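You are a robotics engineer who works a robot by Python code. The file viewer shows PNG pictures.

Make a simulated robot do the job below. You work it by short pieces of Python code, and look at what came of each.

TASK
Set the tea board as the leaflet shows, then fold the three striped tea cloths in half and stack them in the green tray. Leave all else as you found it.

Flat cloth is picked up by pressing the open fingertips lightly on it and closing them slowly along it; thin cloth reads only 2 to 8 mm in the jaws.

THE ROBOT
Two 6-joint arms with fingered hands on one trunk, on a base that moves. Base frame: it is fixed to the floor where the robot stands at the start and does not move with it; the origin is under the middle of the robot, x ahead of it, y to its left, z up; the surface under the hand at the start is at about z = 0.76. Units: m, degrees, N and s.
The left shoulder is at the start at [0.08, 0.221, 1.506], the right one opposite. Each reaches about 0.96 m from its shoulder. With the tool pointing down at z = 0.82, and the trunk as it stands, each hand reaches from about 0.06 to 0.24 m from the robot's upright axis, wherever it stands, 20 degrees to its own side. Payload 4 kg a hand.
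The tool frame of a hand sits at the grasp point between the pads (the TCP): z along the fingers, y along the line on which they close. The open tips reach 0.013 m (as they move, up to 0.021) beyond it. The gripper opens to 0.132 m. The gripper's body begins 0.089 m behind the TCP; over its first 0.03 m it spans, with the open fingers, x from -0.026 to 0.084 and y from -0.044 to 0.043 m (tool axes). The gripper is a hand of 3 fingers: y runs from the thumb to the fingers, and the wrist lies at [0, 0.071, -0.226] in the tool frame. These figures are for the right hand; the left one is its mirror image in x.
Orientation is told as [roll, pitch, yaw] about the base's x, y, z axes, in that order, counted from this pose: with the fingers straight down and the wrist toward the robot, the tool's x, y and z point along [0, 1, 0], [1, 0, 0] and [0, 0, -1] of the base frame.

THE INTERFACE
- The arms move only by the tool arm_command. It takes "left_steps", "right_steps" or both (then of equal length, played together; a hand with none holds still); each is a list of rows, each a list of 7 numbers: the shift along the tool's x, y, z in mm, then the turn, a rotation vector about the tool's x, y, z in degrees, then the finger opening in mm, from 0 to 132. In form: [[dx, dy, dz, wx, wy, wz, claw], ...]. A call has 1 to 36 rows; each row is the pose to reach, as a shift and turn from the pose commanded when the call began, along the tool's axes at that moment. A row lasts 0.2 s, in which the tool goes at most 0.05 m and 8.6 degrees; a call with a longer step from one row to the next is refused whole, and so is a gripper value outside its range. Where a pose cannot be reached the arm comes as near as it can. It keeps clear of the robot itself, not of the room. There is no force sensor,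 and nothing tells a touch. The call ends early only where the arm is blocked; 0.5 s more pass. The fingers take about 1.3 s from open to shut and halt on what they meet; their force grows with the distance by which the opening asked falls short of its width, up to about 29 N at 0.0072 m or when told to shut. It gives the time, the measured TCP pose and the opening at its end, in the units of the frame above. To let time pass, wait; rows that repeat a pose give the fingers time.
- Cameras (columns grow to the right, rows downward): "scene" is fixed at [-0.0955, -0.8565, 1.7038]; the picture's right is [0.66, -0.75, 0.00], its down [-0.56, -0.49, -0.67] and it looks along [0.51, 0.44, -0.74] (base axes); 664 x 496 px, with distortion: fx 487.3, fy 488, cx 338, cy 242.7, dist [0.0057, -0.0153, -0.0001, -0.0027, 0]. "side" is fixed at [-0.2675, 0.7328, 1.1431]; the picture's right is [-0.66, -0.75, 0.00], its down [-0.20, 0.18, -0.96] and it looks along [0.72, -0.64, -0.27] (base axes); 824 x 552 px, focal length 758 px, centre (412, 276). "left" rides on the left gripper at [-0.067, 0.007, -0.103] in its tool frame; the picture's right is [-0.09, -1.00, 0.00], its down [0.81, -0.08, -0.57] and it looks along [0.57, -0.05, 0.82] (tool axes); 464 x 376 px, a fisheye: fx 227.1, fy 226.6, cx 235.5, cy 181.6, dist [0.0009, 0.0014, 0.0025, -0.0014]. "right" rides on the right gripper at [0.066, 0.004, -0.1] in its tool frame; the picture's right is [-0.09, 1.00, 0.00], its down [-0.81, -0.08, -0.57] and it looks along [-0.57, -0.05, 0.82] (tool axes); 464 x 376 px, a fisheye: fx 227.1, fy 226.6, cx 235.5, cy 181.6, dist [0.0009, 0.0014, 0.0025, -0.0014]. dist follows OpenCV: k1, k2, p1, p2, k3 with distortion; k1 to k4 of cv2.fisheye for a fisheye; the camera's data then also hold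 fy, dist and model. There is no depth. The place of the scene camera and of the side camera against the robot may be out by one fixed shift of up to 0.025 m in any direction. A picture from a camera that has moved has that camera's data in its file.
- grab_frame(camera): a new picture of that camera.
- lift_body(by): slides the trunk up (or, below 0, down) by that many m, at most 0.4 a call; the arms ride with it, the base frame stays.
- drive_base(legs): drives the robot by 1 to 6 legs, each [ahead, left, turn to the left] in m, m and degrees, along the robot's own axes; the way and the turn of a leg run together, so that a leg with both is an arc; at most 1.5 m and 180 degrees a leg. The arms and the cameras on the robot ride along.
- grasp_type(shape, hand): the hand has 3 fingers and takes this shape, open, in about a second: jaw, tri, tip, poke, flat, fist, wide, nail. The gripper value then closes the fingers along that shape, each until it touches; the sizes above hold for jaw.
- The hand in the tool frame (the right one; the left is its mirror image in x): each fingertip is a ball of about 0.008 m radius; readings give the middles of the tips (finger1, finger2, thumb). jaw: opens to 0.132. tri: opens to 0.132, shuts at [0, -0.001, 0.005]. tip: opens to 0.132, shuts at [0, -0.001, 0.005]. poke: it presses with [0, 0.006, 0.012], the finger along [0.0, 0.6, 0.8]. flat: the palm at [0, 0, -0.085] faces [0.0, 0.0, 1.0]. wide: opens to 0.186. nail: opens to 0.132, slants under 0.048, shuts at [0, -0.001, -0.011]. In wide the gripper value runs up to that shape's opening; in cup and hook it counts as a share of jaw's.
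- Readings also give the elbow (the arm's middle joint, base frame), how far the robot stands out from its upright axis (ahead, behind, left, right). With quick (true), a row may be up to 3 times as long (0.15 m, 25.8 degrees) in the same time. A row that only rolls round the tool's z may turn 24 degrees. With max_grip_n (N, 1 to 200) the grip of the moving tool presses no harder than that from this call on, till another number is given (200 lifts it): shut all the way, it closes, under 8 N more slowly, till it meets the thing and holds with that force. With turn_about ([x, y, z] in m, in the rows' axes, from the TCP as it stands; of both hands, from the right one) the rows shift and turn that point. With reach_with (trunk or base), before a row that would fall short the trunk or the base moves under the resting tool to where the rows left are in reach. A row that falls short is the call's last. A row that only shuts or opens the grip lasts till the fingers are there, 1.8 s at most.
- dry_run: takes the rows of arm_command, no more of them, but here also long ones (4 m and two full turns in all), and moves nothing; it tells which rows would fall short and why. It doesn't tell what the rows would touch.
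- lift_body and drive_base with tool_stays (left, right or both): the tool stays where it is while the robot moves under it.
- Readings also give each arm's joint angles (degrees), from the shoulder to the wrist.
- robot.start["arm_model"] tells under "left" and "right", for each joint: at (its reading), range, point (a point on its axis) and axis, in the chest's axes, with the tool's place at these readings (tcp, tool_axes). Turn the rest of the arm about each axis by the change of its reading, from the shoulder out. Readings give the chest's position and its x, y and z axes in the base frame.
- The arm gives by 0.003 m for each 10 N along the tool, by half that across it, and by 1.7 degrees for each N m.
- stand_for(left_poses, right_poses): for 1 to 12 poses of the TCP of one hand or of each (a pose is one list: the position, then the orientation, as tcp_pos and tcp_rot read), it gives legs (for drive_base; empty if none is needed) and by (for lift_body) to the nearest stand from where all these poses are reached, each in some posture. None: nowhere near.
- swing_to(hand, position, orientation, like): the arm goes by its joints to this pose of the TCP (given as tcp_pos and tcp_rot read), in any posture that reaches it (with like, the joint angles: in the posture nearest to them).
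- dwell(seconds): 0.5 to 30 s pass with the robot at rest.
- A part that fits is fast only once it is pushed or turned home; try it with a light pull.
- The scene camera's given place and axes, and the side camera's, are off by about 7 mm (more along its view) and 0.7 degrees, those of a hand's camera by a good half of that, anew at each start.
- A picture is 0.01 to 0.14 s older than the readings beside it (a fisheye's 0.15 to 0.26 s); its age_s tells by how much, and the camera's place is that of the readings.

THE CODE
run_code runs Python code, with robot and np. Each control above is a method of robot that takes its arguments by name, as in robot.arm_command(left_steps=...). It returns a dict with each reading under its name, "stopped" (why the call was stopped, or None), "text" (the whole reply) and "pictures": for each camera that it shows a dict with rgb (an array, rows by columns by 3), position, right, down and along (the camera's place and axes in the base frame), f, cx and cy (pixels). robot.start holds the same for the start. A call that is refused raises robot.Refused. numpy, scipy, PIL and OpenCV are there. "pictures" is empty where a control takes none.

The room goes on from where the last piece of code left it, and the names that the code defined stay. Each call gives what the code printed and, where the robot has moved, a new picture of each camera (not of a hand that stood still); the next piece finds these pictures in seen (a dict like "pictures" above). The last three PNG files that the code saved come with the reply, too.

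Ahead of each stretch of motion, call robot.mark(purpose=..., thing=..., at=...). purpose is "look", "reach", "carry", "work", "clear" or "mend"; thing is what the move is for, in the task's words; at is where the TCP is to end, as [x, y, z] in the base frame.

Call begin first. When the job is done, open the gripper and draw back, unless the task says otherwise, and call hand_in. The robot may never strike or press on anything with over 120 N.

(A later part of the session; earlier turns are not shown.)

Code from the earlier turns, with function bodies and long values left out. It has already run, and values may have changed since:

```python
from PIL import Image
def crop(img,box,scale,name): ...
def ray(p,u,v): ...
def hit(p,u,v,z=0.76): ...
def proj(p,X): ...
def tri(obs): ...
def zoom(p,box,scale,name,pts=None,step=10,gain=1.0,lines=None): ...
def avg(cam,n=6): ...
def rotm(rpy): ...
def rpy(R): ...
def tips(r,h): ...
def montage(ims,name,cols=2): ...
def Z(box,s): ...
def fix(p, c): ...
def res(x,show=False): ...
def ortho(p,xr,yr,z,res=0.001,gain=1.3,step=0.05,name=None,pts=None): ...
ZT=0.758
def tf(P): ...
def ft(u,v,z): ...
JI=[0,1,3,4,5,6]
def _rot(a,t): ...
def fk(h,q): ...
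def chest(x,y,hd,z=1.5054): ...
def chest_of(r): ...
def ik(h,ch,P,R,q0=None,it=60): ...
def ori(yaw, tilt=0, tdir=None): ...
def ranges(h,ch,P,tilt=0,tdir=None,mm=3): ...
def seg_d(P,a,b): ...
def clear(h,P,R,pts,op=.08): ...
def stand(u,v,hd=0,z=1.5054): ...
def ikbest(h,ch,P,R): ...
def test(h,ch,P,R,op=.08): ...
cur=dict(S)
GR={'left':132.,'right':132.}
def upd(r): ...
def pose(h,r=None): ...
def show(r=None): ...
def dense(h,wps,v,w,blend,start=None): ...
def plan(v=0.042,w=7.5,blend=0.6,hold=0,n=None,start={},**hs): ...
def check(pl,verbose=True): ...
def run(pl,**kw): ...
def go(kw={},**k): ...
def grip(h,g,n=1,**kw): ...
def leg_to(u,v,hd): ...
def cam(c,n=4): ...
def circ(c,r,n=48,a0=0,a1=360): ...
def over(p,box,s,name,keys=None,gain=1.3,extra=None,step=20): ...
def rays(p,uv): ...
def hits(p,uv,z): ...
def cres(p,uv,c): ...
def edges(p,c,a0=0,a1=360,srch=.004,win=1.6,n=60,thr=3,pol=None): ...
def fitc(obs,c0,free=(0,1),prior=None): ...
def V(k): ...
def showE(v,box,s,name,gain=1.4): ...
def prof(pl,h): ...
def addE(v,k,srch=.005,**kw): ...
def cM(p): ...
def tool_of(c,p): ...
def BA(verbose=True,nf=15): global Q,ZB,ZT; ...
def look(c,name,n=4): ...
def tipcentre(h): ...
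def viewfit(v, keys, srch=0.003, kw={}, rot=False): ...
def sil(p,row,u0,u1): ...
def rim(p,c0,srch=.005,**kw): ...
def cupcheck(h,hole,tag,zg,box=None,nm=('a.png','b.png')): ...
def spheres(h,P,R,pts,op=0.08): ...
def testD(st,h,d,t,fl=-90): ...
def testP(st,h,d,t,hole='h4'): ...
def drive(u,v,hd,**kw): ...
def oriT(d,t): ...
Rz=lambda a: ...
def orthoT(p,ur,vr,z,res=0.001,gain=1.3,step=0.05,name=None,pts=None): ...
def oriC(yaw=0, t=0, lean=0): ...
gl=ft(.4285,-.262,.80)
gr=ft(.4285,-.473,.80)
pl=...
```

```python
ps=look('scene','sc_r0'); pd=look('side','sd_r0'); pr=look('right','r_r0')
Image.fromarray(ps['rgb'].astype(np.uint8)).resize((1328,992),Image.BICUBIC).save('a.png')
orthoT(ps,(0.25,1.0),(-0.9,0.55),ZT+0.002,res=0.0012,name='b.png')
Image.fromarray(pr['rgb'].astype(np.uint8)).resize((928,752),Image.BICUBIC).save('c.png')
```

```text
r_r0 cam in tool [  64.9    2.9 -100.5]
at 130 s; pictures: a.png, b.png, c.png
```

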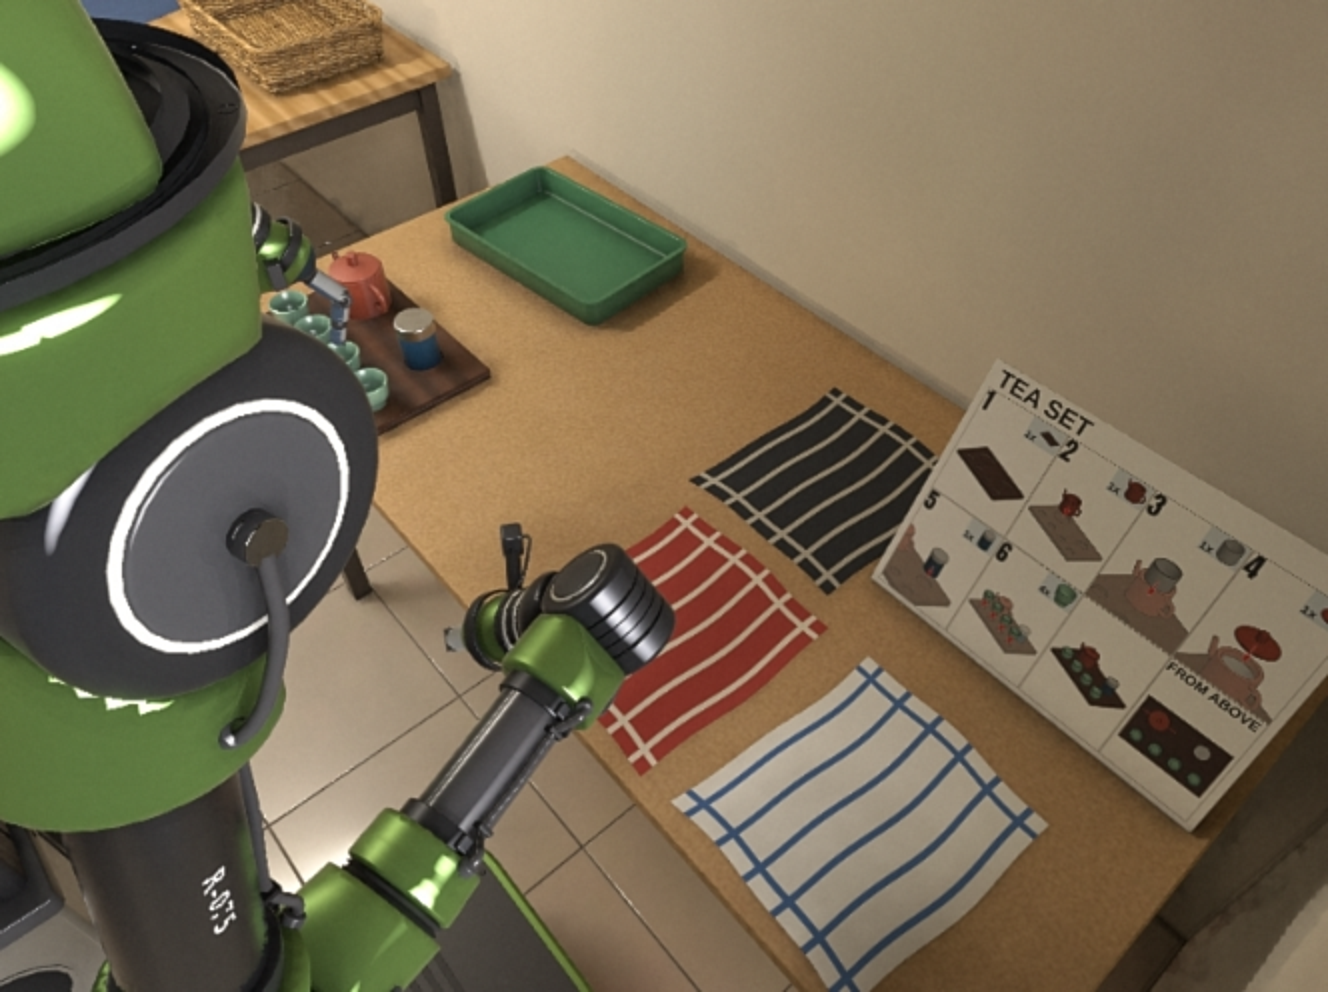

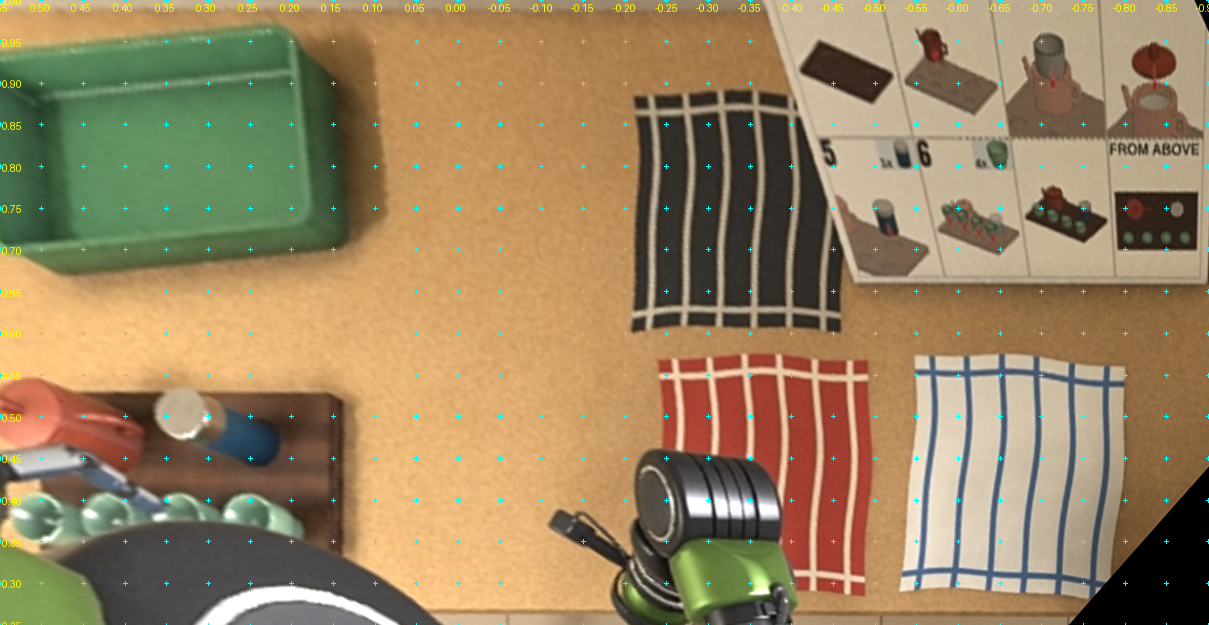

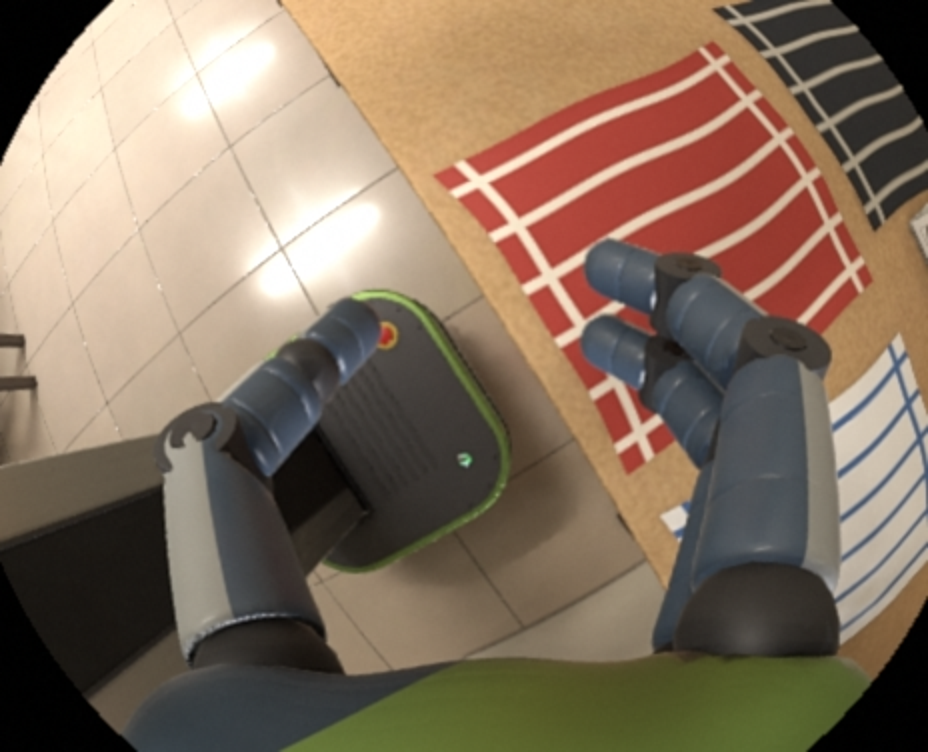

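```python
gl=ft(.4285,-.262,.80); gr=ft(.4285,-.473,.80)
pl=plan(blend=.8,left=[(ft(.40,-.06,.95),ori(100,15,-5),52),(ft(.46,-.20,.87),ori(35,14,-7),46),(gl,oriC(),42)], right=[(ft(.37,-.43,.90),oriC(-10,25,-18),50),(ft(.44,-.47,.845),oriC(-2,15,-5),46),(gr,oriC(),42)])
print(check(pl)); prof(pl,'right')
```

```text
left 25 rows; margin 3 err 0.0 dq 6 q [ -14.   22.   50.   10. -111.   14.] {}
right 25 rows; margin 3 err 0.0 dq 6 q [ -14.   23.   49.    9. -111.   13.] {}
every row is in reach
left fingertips at the last pose, as now bent (base frame): [[0.432, -0.328, 0.793], [0.435, -0.304, 0.793], [0.357, -0.307, 0.794]]
right fingertips at the last pose, as now bent (base frame): [[0.408, -0.513, 0.793], [0.405, -0.537, 0.793], [0.334, -0.516, 0.794]]
True
right [ 0.2475 -0.3707  0.9443] [ -17.  -22.  118.   51. -102.   40.] 0.0 el [-0.08 -0.61  1.13] wr [ 0.25 -0.52  1.13]
right [ 0.2565 -0.375   0.9411] [ -17.  -21.  117.   49. -102.   40.] 0.0 el [-0.08 -0.61  1.13] wr [ 0.25 -0.52  1.13]
right [ 0.2685 -0.3809  0.9367] [ -17.  -20.  116.   46. -103.   39.] 0.0 el [-0.07 -0.61  1.13] wr [ 0.26 -0.51  1.13]
right [ 0.2805 -0.3867  0.9324] [ -16.  -18.  115.   44. -104.   37.] 0.0 el [-0.06 -0.61  1.13] wr [ 0.27 -0.51  1.13]
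right [ 0.2926 -0.3925  0.928 ] [ -16.  -17.  114.   41. -104.   36.] 0.0 el [-0.05 -0.6   1.12] wr [ 0.28 -0.51  1.13]
right [ 0.3046 -0.3984  0.9236] [ -16.  -16.  113.   38. -104.   35.] 0.0 el [-0.04 -0.6   1.12] wr [ 0.29 -0.51  1.13]
right [ 0.3167 -0.4042  0.9192] [ -16.  -14.  112.   35. -104.   34.] 0.0 el [-0.04 -0.6   1.12] wr [ 0.29 -0.51  1.13]
right [ 0.3286 -0.41    0.9147] [ -16.  -13.  111.   33. -104.   32.] 0.0 el [-0.03 -0.6   1.12] wr [ 0.3  -0.5   1.13]
right [ 0.3405 -0.4159  0.9101] [ -16.  -12.  109.   30. -104.   31.] 0.0 el [-0.02 -0.6   1.12] wr [ 0.31 -0.5   1.13]
right [ 0.3522 -0.4217  0.905 ] [ -16.  -10.  107.   27. -104.   29.] 0.0 el [-0.01 -0.59  1.12] wr [ 0.32 -0.5   1.13]
right [ 0.3637 -0.4275  0.8994] [ -16.   -9.  105.   25. -105.   28.] 0.0 el [-0.   -0.59  1.12] wr [ 0.33 -0.5   1.12]
right [ 0.3748 -0.4334  0.8932] [ -15.   -7.  103.   23. -105.   26.] 0.0 el [ 0.01 -0.59  1.12] wr [ 0.34 -0.5   1.12]
right [ 0.3855 -0.4392  0.8863] [ -15.   -5.  100.   21. -106.   25.] 0.0 el [ 0.03 -0.58  1.12] wr [ 0.36 -0.5   1.11]
right [ 0.3959 -0.445   0.8788] [ -14.   -2.   96.   19. -108.   23.] 0.0 el [ 0.04 -0.58  1.12] wr [ 0.37 -0.5   1.11]
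right [ 0.4058 -0.4506  0.8711] [ -14.    0.   93.   17. -109.   21.] 0.0 el [ 0.06 -0.57  1.12] wr [ 0.39 -0.49  1.1 ]
right [ 0.4149 -0.4559  0.8632] [ -14.    3.   88.   16. -110.   19.] 0.0 el [ 0.07 -0.57  1.12] wr [ 0.41 -0.49  1.1 ]
right [ 0.4226 -0.4607  0.8552] [ -13.    6.   84.   14. -110.   18.] 0.0 el [ 0.09 -0.57  1.13] wr [ 0.42 -0.49  1.09]
right [ 0.4284 -0.4646  0.8472] [ -13.    8.   80.   13. -111.   17.] 0.0 el [ 0.11 -0.56  1.13] wr [ 0.44 -0.49  1.08]
right [ 0.4319 -0.4675  0.8393] [ -13.   11.   75.   12. -112.   16.] 0.0 el [ 0.12 -0.56  1.13] wr [ 0.45 -0.49  1.07]
right [ 0.4334 -0.4696  0.8314] [ -13.   13.   71.   11. -112.   15.] 0.0 el [ 0.13 -0.56  1.14] wr [ 0.46 -0.49  1.07]
right [ 0.4332 -0.4709  0.8235] [ -13.   15.   66.   10. -112.   14.] 0.0 el [ 0.15 -0.56  1.14] wr [ 0.47 -0.48  1.06]
right [ 0.4321 -0.4718  0.8156] [ -13.   17.   61.   10. -112.   14.] 0.0 el [ 0.16 -0.55  1.15] wr [ 0.48 -0.48  1.05]
right [ 0.4304 -0.4724  0.8078] [ -13.   20.   56.    9. -112.   14.] 0.0 el [ 0.18 -0.55  1.16] wr [ 0.49 -0.48  1.04]
right [ 0.429  -0.4729  0.8019] [ -13.   22.   51.    9. -112.   13.] 0.0 el [ 0.19 -0.55  1.16] wr [ 0.5  -0.47  1.03]
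right [ 0.4285 -0.473   0.8   ] [ -14.   23.   49.    9. -111.   13.] 0.0 el [ 0.19 -0.54  1.17] wr [ 0.5  -0.47  1.03]
at 130 s; pictures: scene, side
```

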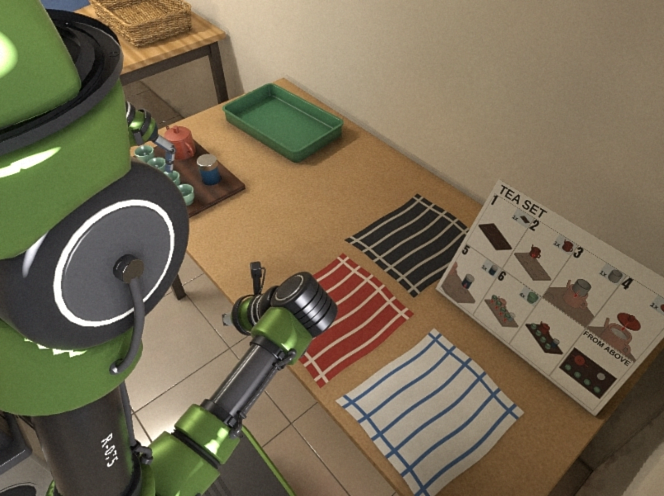

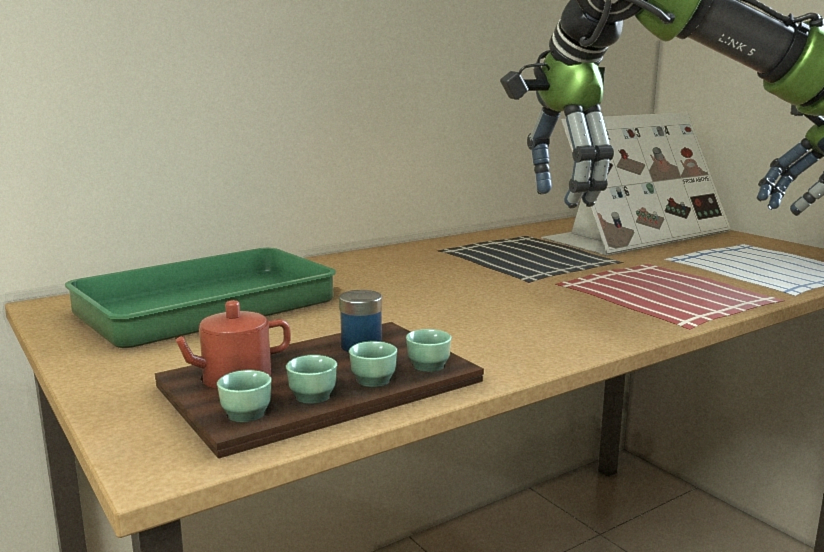

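```python
robot.mark(purpose='reach',thing='red striped tea cloth',at=[float(x) for x in ft(.4285,-.473,.771)])
r=run(pl); show()
pL=look('left','l_r1'); pR=look('right','r_r1'); pd=look('side','sd_r1')
a=orthoT(pL,(0.26,0.6),(-0.53,-0.2),ZT+0.002,res=0.0005,pts=[(.4285,-.262),(.4285,-.473)]); b=orthoT(pR,(0.26,0.6),(-0.53,-0.2),ZT+0.002,res=0.0005,pts=[(.4285,-.262),(.4285,-.473)])
montage([a,b],'a.png',2)
print(tips(cur,'left'),tips(cur,'right'))
```

```text
left [0.3962, -0.3112, 0.7976] [-0.2, 0.2, -7.1] w 0.0426 q [-13.9, 21.1, 0.0, 52.2, 10.1, -112.1, 14.8]
right [0.3705, -0.5211, 0.7987] [0.0, 0.3, -7.1] w 0.0423 q [-13.3, 21.3, 0.0, 52.1, 9.0, -112.6, 13.4]
t 136.5 base [-0.0982, -0.3508, -7.4] chest [-0.0931, -0.3501, 1.4952] stopped None
l_r1 cam in tool [ -63.9    6.5 -100.3]
r_r1 cam in tool [ 65.1   3.1 -99.5]
[[ 0.42369654 -0.32653498  0.79213933]
 [ 0.42853572 -0.3030532   0.79204927]
 [ 0.36667529 -0.30703236  0.79380232]] [[ 0.40089274 -0.51309521  0.79294719]
 [ 0.39770052 -0.5370846   0.79244824]
 [ 0.33988953 -0.51748881  0.79456133]]
at 137 s; pictures: scene, right, left, side, a.png
```

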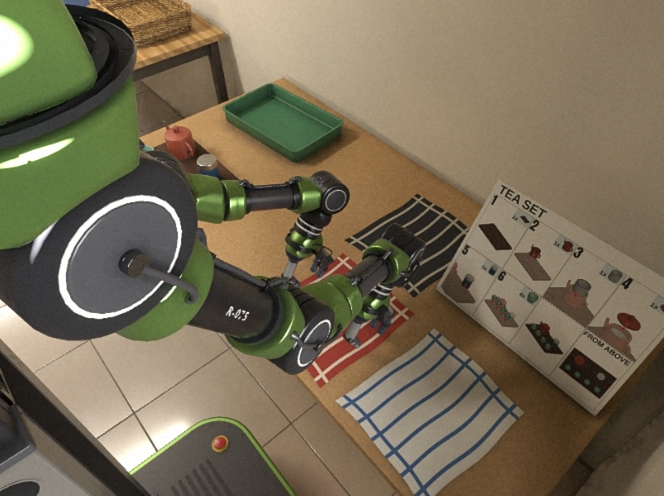

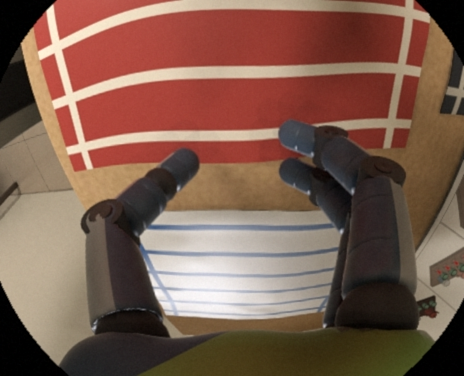

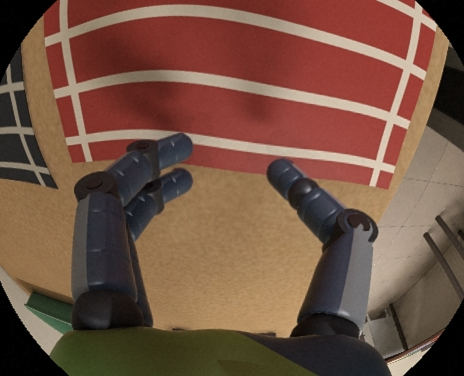

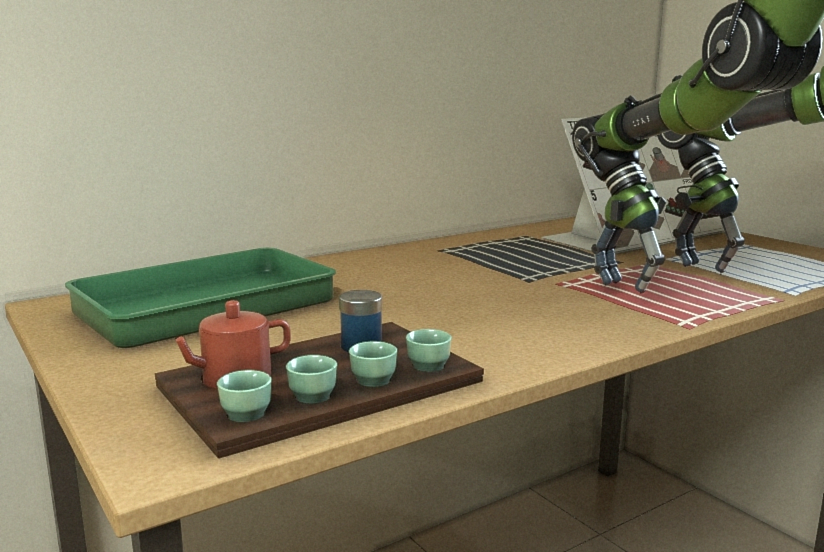

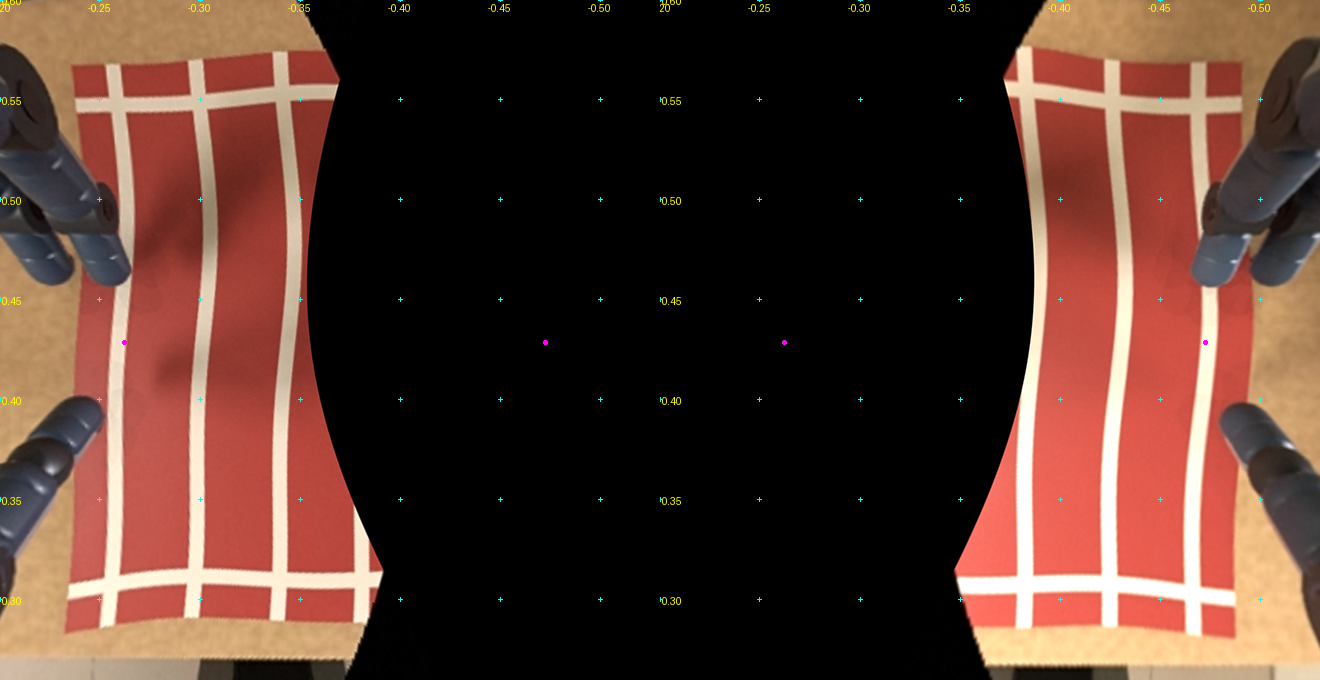

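```python
robot.mark(purpose='reach',thing='red striped tea cloth',at=[float(x) for x in ft(.4275,-.473,.7705)])
r=go(v=0.008,left=[(ft(.4275,-.262,.7705),oriC(0,1.3),42)],right=[(ft(.4275,-.473,.7705),oriC(0,1.3),42)]); show()
print(tips(cur,'left'),tips(cur,'right'))
```

```text
left 6 rows; margin 4 err 0.0 dq 2 q [ -14.   23.   44.   10. -105.   14.] {}
right 6 rows; margin 3 err 0.0 dq 2 q [ -14.   23.   44.    8. -105.   13.] {}
every row is in reach
left fingertips at the last pose, as now bent (base frame): [[0.419, -0.328, 0.766], [0.423, -0.304, 0.767], [0.362, -0.309, 0.766]]
right fingertips at the last pose, as now bent (base frame): [[0.397, -0.513, 0.765], [0.394, -0.537, 0.765], [0.336, -0.517, 0.765]]
left [0.3921, -0.3121, 0.7749] [0.0, -0.7, -7.1] w 0.0426 q [-14.4, 22.4, 0.0, 45.9, 9.7, -106.4, 14.2]
right [0.3672, -0.521, 0.7752] [-0.1, -0.9, -6.7] w 0.0426 q [-13.5, 22.3, 0.0, 46.2, 8.2, -106.7, 12.4]
t 138.3 base [-0.0982, -0.3508, -7.4] chest [-0.0954, -0.3496, 1.4955] stopped None
[[ 0.4196809  -0.32742656  0.76985714]
 [ 0.42452026 -0.30394466  0.76988035]
 [ 0.36359231 -0.30844841  0.7698485 ]] [[ 0.39764859 -0.51280629  0.77003894]
 [ 0.39476196 -0.53572688  0.76957617]
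 [ 0.33772094 -0.5170399   0.7711315 ]]
at 138 s; pictures: scene, right, left, side
```

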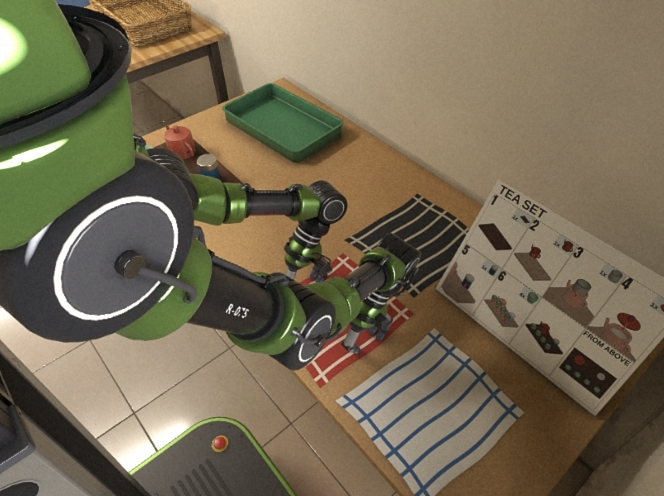

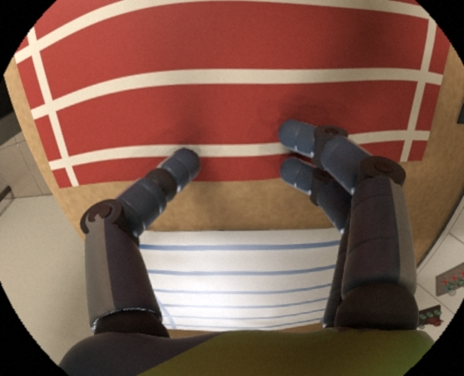

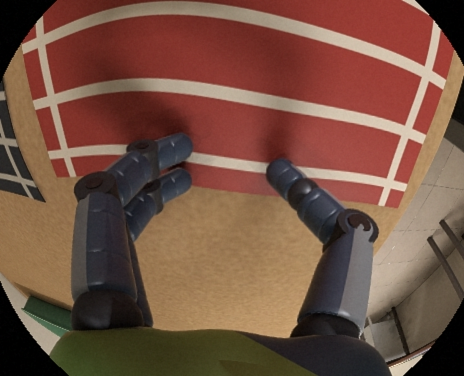

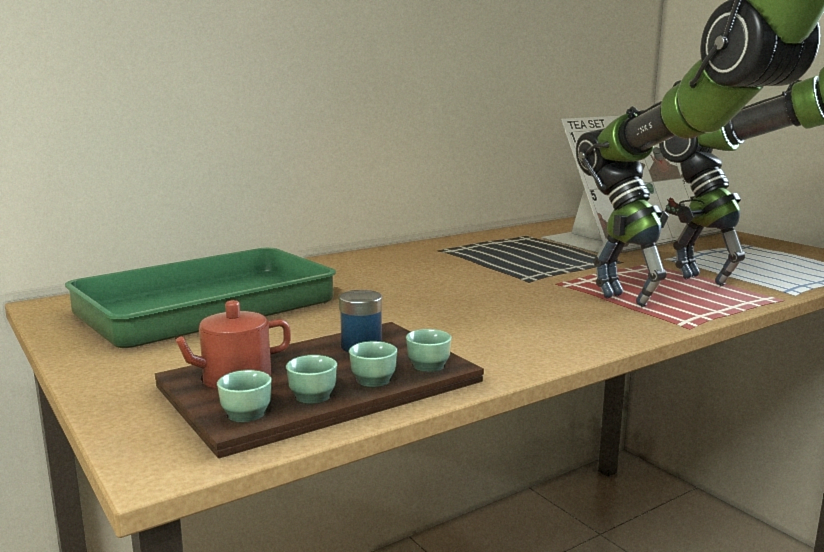

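```python
robot.mark(purpose='work',thing='red striped tea cloth',at=[float(x) for x in ft(.4275,-.473,.774)])
N=10
rows=[[0,0,min(1.0,0.5*(i+1)),0,0,0,float(42*(1-(i+1)/N))] for i in range(N)]
r=upd(robot.arm_command(left_steps=rows,right_steps=rows,max_grip_n=200)); GR['left']=GR['right']=0; show()
print(tips(cur,'left'),tips(cur,'right'))
```

```text
left [0.3935, -0.313, 0.7721] [-0.1, -1.6, -6.6] w 0.009 q [-14.5, 21.9, 0.0, 46.5, 9.8, -105.5, 14.7]
right [0.3688, -0.521, 0.7728] [-0.1, -1.6, -6.7] w 0.012 q [-13.6, 22.0, 0.0, 46.5, 8.1, -106.0, 12.4]
t 142.6 base [-0.0982, -0.3508, -7.4] chest [-0.0943, -0.3497, 1.4953] stopped None
[[ 0.39879554 -0.32620118  0.76941002]
 [ 0.4024291  -0.30195959  0.76858992]
 [ 0.3892449  -0.31230581  0.77227947]] [[ 0.37985511 -0.50981835  0.77024751]
 [ 0.37742972 -0.53400137  0.76980127]
 [ 0.36346954 -0.52077516  0.7734524 ]]
at 143 s; pictures: scene, right, left, side
```

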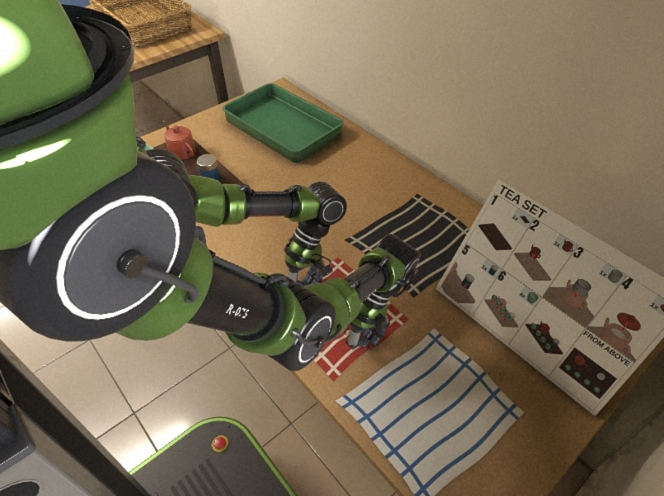

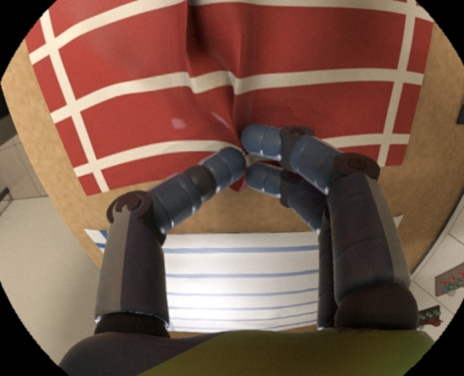

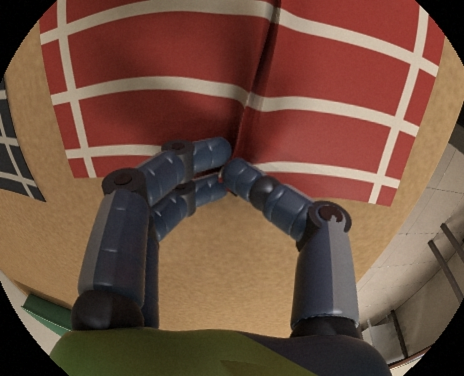

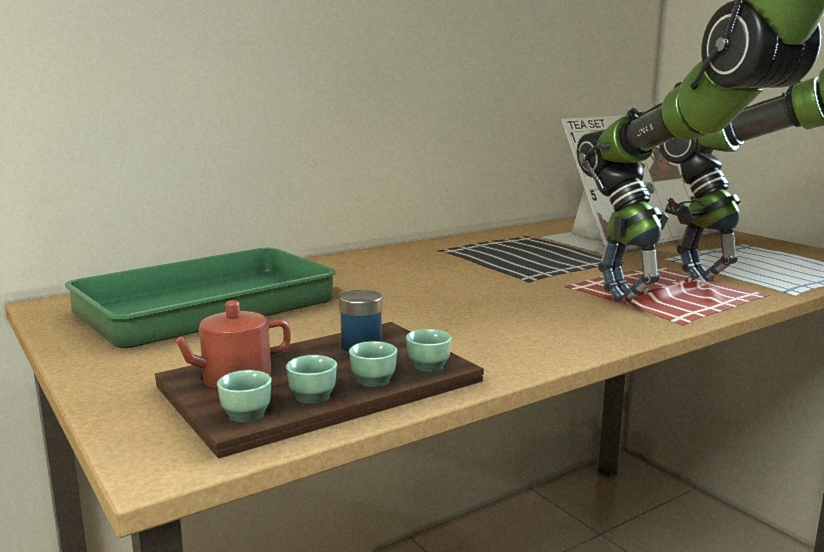

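```python
pL=look('left','l_r2'); pR=look('right','r_r2'); pd=look('side','sd_r2')
a=zoom(pL,(150,60,330,230),4,'a.png',step=20,gain=1.6); b=zoom(pR,(150,60,330,230),4,'b.png',step=20,gain=1.4); montage([a,b],'a.png',2)
zoom(pd,(550,230,790,340),5,'b.png',step=20,gain=1.2)
a=orthoT(pL,(0.26,0.6),(-0.40,-0.2),ZT+0.002,res=0.0005); b=orthoT(pR,(0.26,0.6),(-0.53,-0.33),ZT+0.002,res=0.0005)
montage([a,b],'c.png',2)
```

```text
l_r2 cam in tool [ -63.9    6.3 -100.3]
r_r2 cam in tool [ 65.2   3.2 -99.6]
at 143 s; pictures: a.png, b.png, c.png
```

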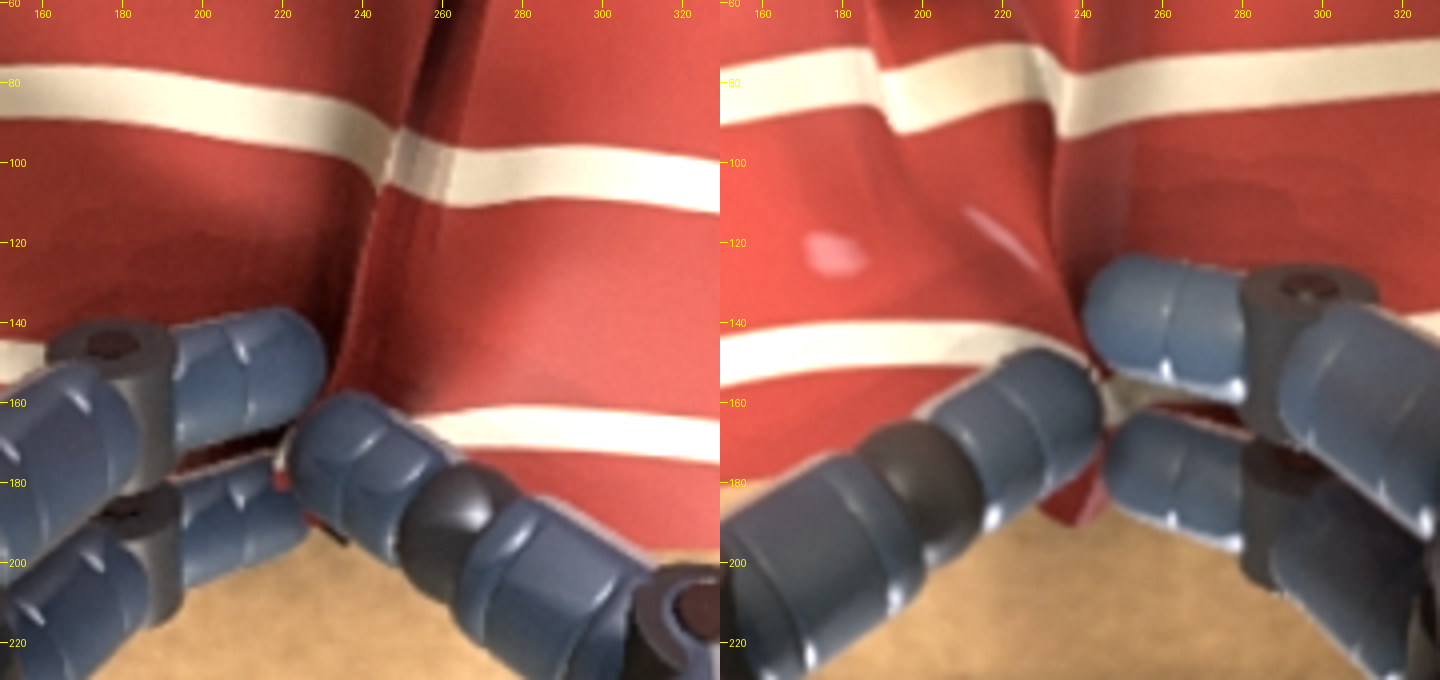

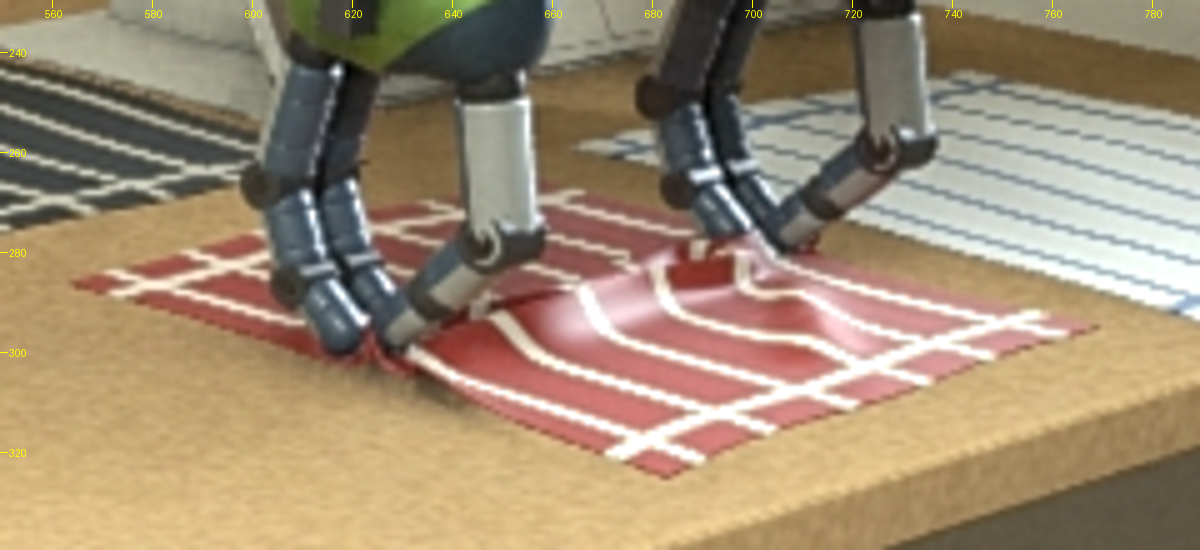

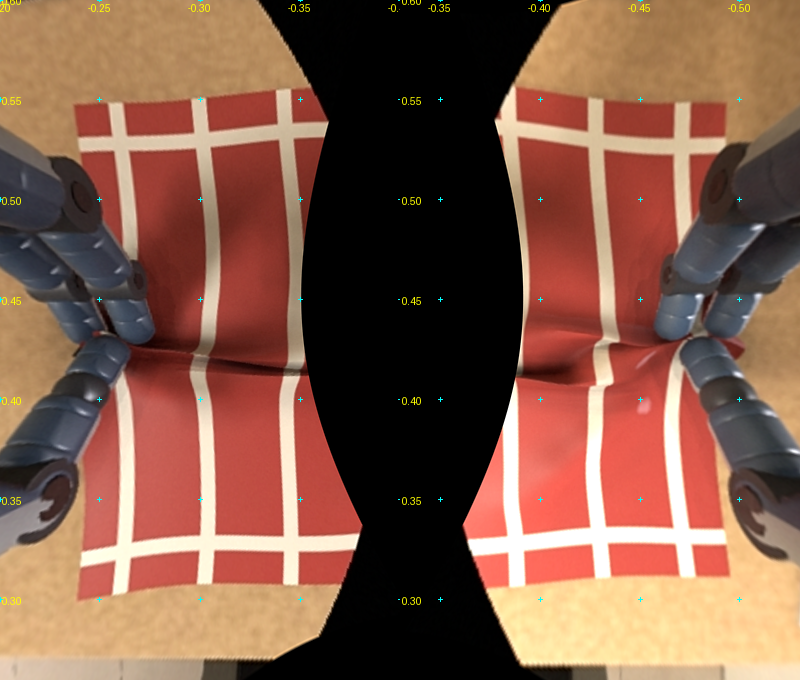

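```python
ch=chest_of(cur); q0=np.array(cur['right_joint angles'])[JI]
print('rows z, cols ahead; min tilt')
A=np.arange(.40,.70,.03); print('     ',A.round(2))
for z in [.78,.82,.86,.90,.94,.97,1.0]:
    row=[]
    for a in A:
        best=None
        for t in range(0,70,3):
            q,e,m,pts=ik('right',ch,ft(-.055+a,-.473,z),oriC(0,t),q0)
            if e<1e-3 and m>=3: best=t;break
        row.append(best)
    print(z,row)
```

```text
rows z, cols ahead; min tilt
      [0.4  0.43 0.46 0.49 0.52 0.55 0.58 0.61 0.64 0.67]
0.78 [6, 3, 0, 0, 0, 6, 12, 18, 27, 36]
0.82 [15, 15, 12, 9, 3, 0, 6, 12, 18, 27]
0.86 [21, 21, 21, 21, 18, 15, 0, 6, 12, 18]
0.9 [27, 27, 27, 27, 27, 24, 24, 0, 6, 12]
0.94 [33, 33, 33, 33, 33, 33, 30, 30, 0, 9]
0.97 [36, 39, 39, 39, 39, 36, 36, 33, 33, 27]
1.0 [42, 42, 42, 42, 42, 42, 42, 39, 36, 33]
at 143 s; pictures: none, as the robot has not moved
```

```python
def both(path,vl,vr,g=0,yaw=0,ul=0,ur=0):
    return dict(left=[(ft(u+ul,vl,z),oriC(yaw,t),g) for u,z,t in path],right=[(ft(u+ur,vr,z),oriC(yaw,t),g) for u,z,t in path])
vl=tf(pose('left')[0])[1]; vr=tf(pose('right')[0])[1]; print(tf(pose('left')[0]),tf(pose('right')[0]))
path=[(.43,.80,6),(.433,.83,15),(.437,.87,25),(.442,.92,33),(.448,.965,40)]
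pl=plan(v=0.02,w=5,**both(path,vl,vr)); ok=check(pl)
if ok:
    robot.mark(purpose='work',thing='red striped tea cloth (fold in half)',at=[float(x) for x in ft(.448,vr,.965)])
    r=run(pl); show()
```

```text
[ 0.4287 -0.2627  0.7721] [ 0.4295 -0.4722  0.7728]
left 12 rows; margin 5 err 0.0 dq 10 q [ -20.   -4.  111.    0. -107.   20.] {}
right 12 rows; margin 5 err 0.0 dq 10 q [ -19.   -4.  111.   -0. -107.   18.] {}
every row is in reach
left fingertips at the last pose, as now bent (base frame): [[0.419, -0.329, 0.965], [0.421, -0.305, 0.965], [0.408, -0.315, 0.961]]
right fingertips at the last pose, as now bent (base frame): [[0.397, -0.513, 0.965], [0.394, -0.537, 0.965], [0.381, -0.523, 0.959]]
left [0.4124, -0.316, 0.9633] [0.3, -39.7, -7.4] w 0.0069 q [-20.5, -3.8, 0.0, 110.9, -0.2, -107.3, 20.6]
right [0.3857, -0.5235, 0.9617] [-0.1, -39.7, -7.0] w 0.0087 q [-18.6, -4.3, 0.0, 111.2, 0.0, -107.1, 18.2]
t 145.6 base [-0.0982, -0.3508, -7.4] chest [-0.0946, -0.3498, 1.4952] stopped None
at 146 s; pictures: scene, right, left, side
```

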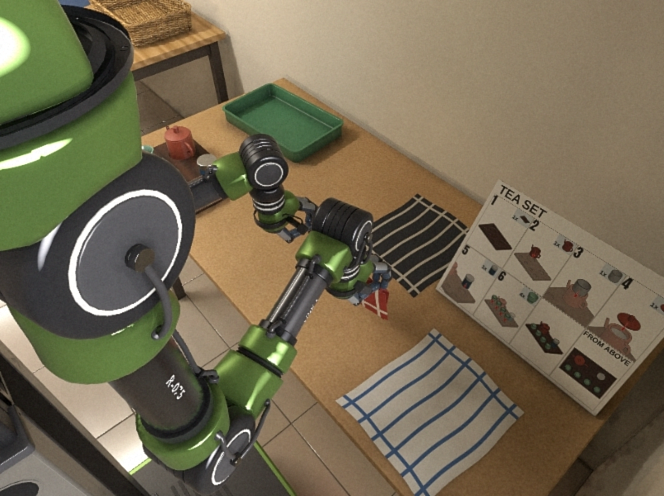

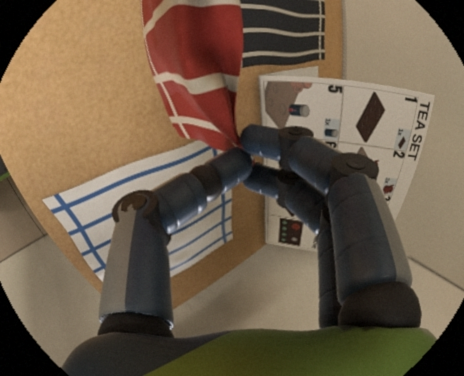

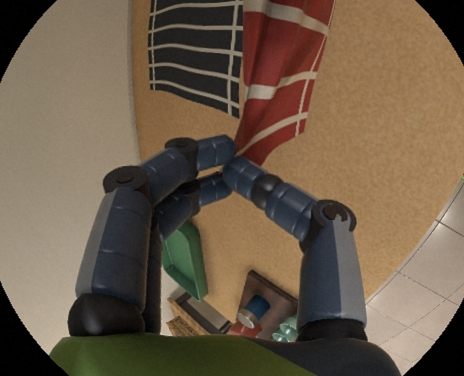

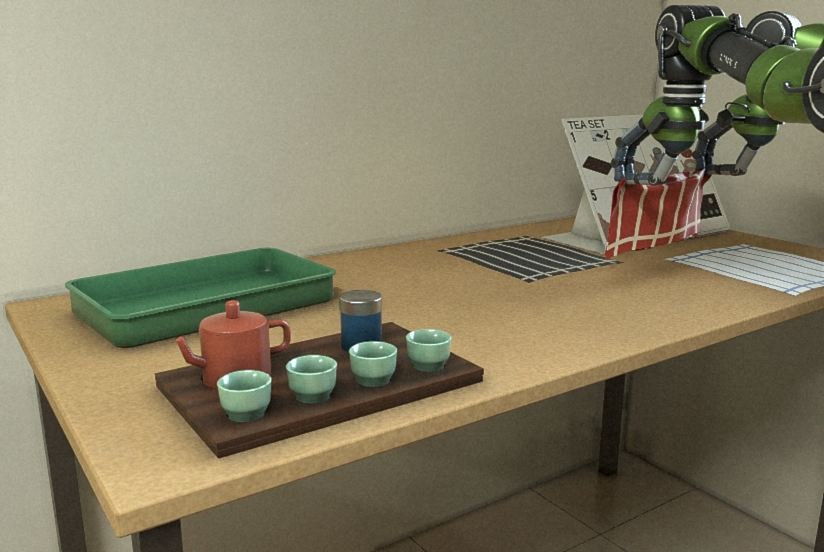

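```python
pL=look('left','l_r3'); pR=look('right','r_r3'); pd=look('side','sd_r3',n=8); ps=look('scene','sc_r3')
a=zoom(pL,(200,0,370,200),4,'a.png',step=20,gain=1.6); b=zoom(pR,(110,0,280,200),4,'b.png',step=20,gain=1.5); montage([a,b],'a.png',2)
zoom(pd,(580,150,740,275),8,'b.png',step=20,gain=1.2)
zoom(ps,(330,250,420,340),8,'c.png',step=20,gain=1.2)
```

```text
l_r3 cam in tool [-61.6   6.8 -98.4]
r_r3 cam in tool [  65.6    1.9 -100.4]
at 156 s; pictures: a.png, b.png, c.png
```

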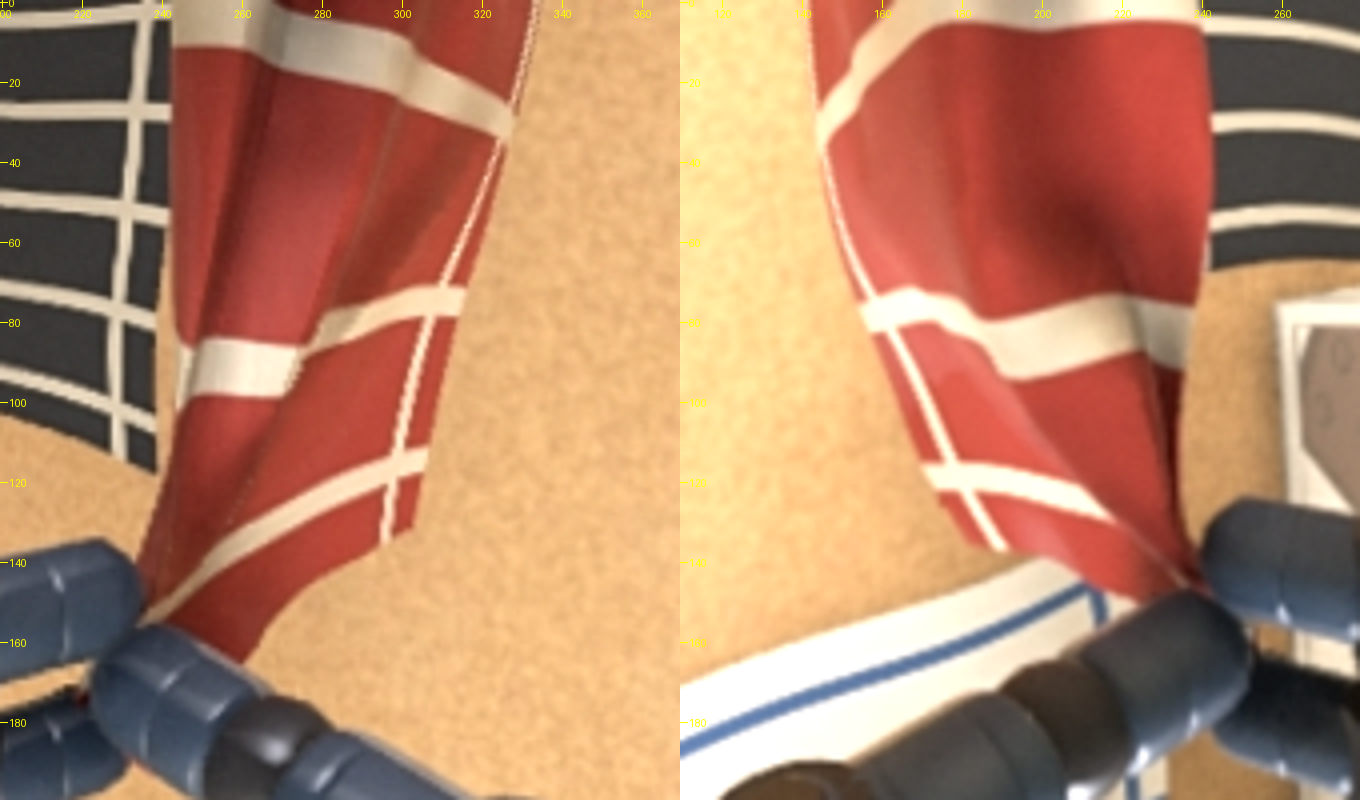

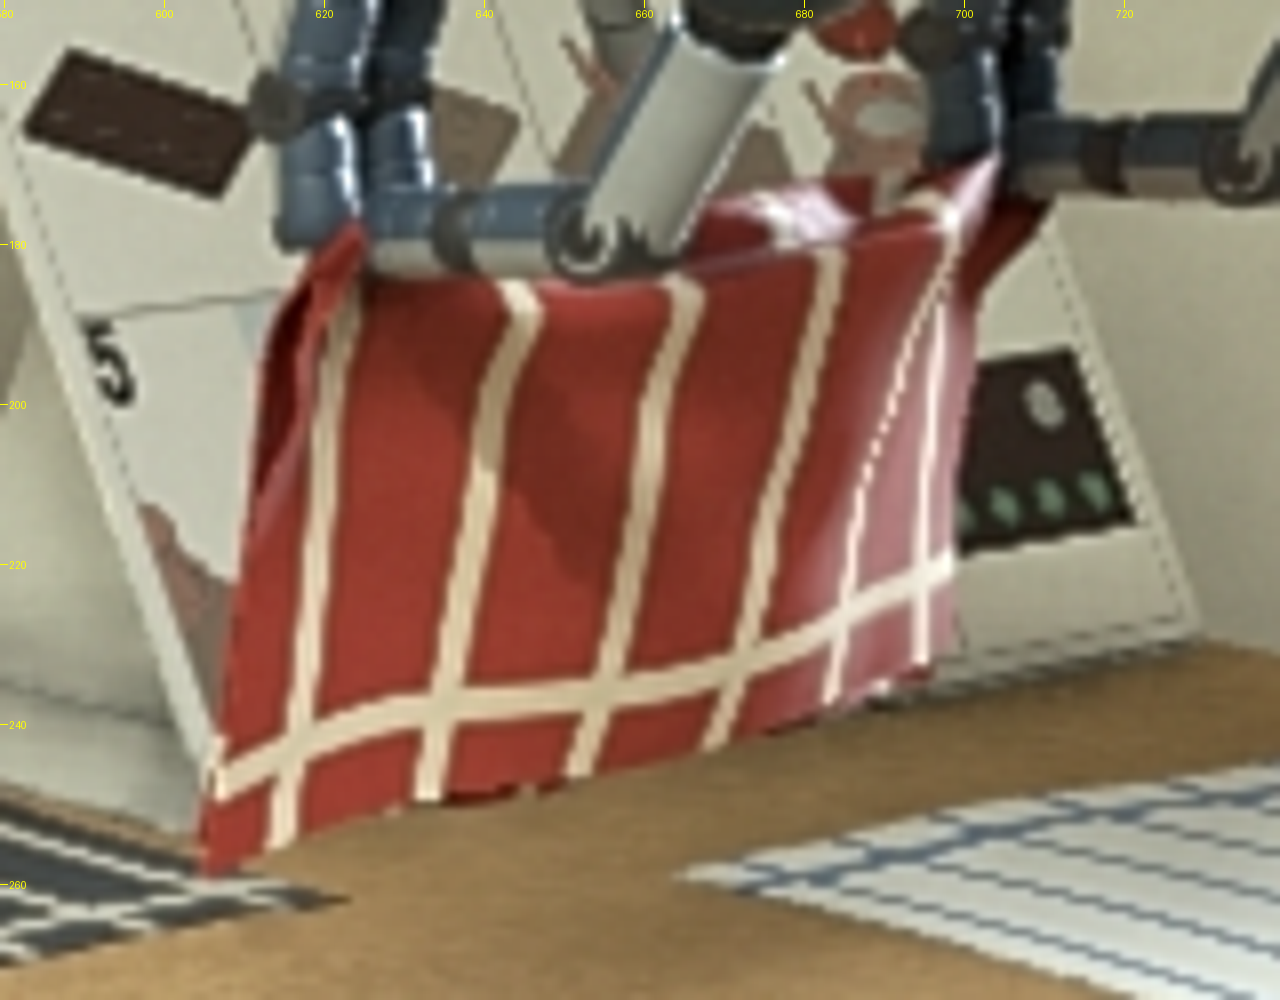

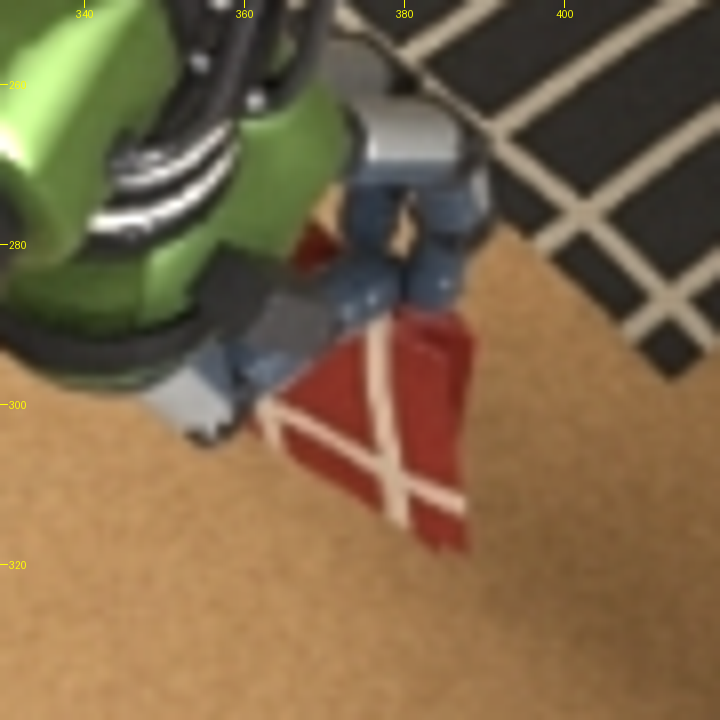

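```python
TY=5.4; TC=np.array([.794,.318]); _c,_s=np.cos(np.radians(TY)),np.sin(np.radians(TY))
def fy(a,b,z): return ft(TC[0]+a*_c-b*_s,TC[1]+a*_s+b*_c,z)
def yf(P):
    t=tf(P); d=t[:2]-TC; return np.array([d[0]*_c+d[1]*_s,-d[0]*_s+d[1]*_c,t[2]]).round(4)
print({k:v for k,v in cur.items() if 'stand' in k or 'out' in k or 'elbow' in k})
robot.mark(purpose='carry',thing='red striped tea cloth',at=[float(x) for x in fy(.06,-.115,.785)])
r=drive(.245,.185,5.4); show(); print(yf(pose('left')[0]),yf(pose('right')[0]))
```

```text
{'left_elbow': [0.023, -0.147, 1.119], 'right_elbow': [-0.037, -0.577, 1.119], 'stands out': [0.53, 0.29, 0.31, 0.31], "left joints allow a turn about the tool's z of": [190.0, -140.0], "right joints allow a turn about the tool's z of": [140.0, -190.0]}
leg [0.323 0.532 0.   ] 5.8 -> [0.2435 0.192  0.    ] 5.3 None
left [0.7664, 0.2471, 0.9632] [0.5, -39.8, -1.6] w 0.0069 q [-20.4, -3.9, 0.0, 110.9, -0.2, -107.2, 20.6]
right [0.7616, 0.0376, 0.9619] [0.0, -39.7, -1.2] w 0.0087 q [-18.6, -4.4, 0.0, 111.2, 0.0, -107.1, 18.3]
t 159.6 base [0.2651, 0.1609, -1.7] chest [0.2657, 0.1596, 1.4952] stopped None
[-0.0612  0.0266  0.9632] [-0.0602 -0.183   0.9619]
at 160 s; pictures: scene, right, left, side
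```

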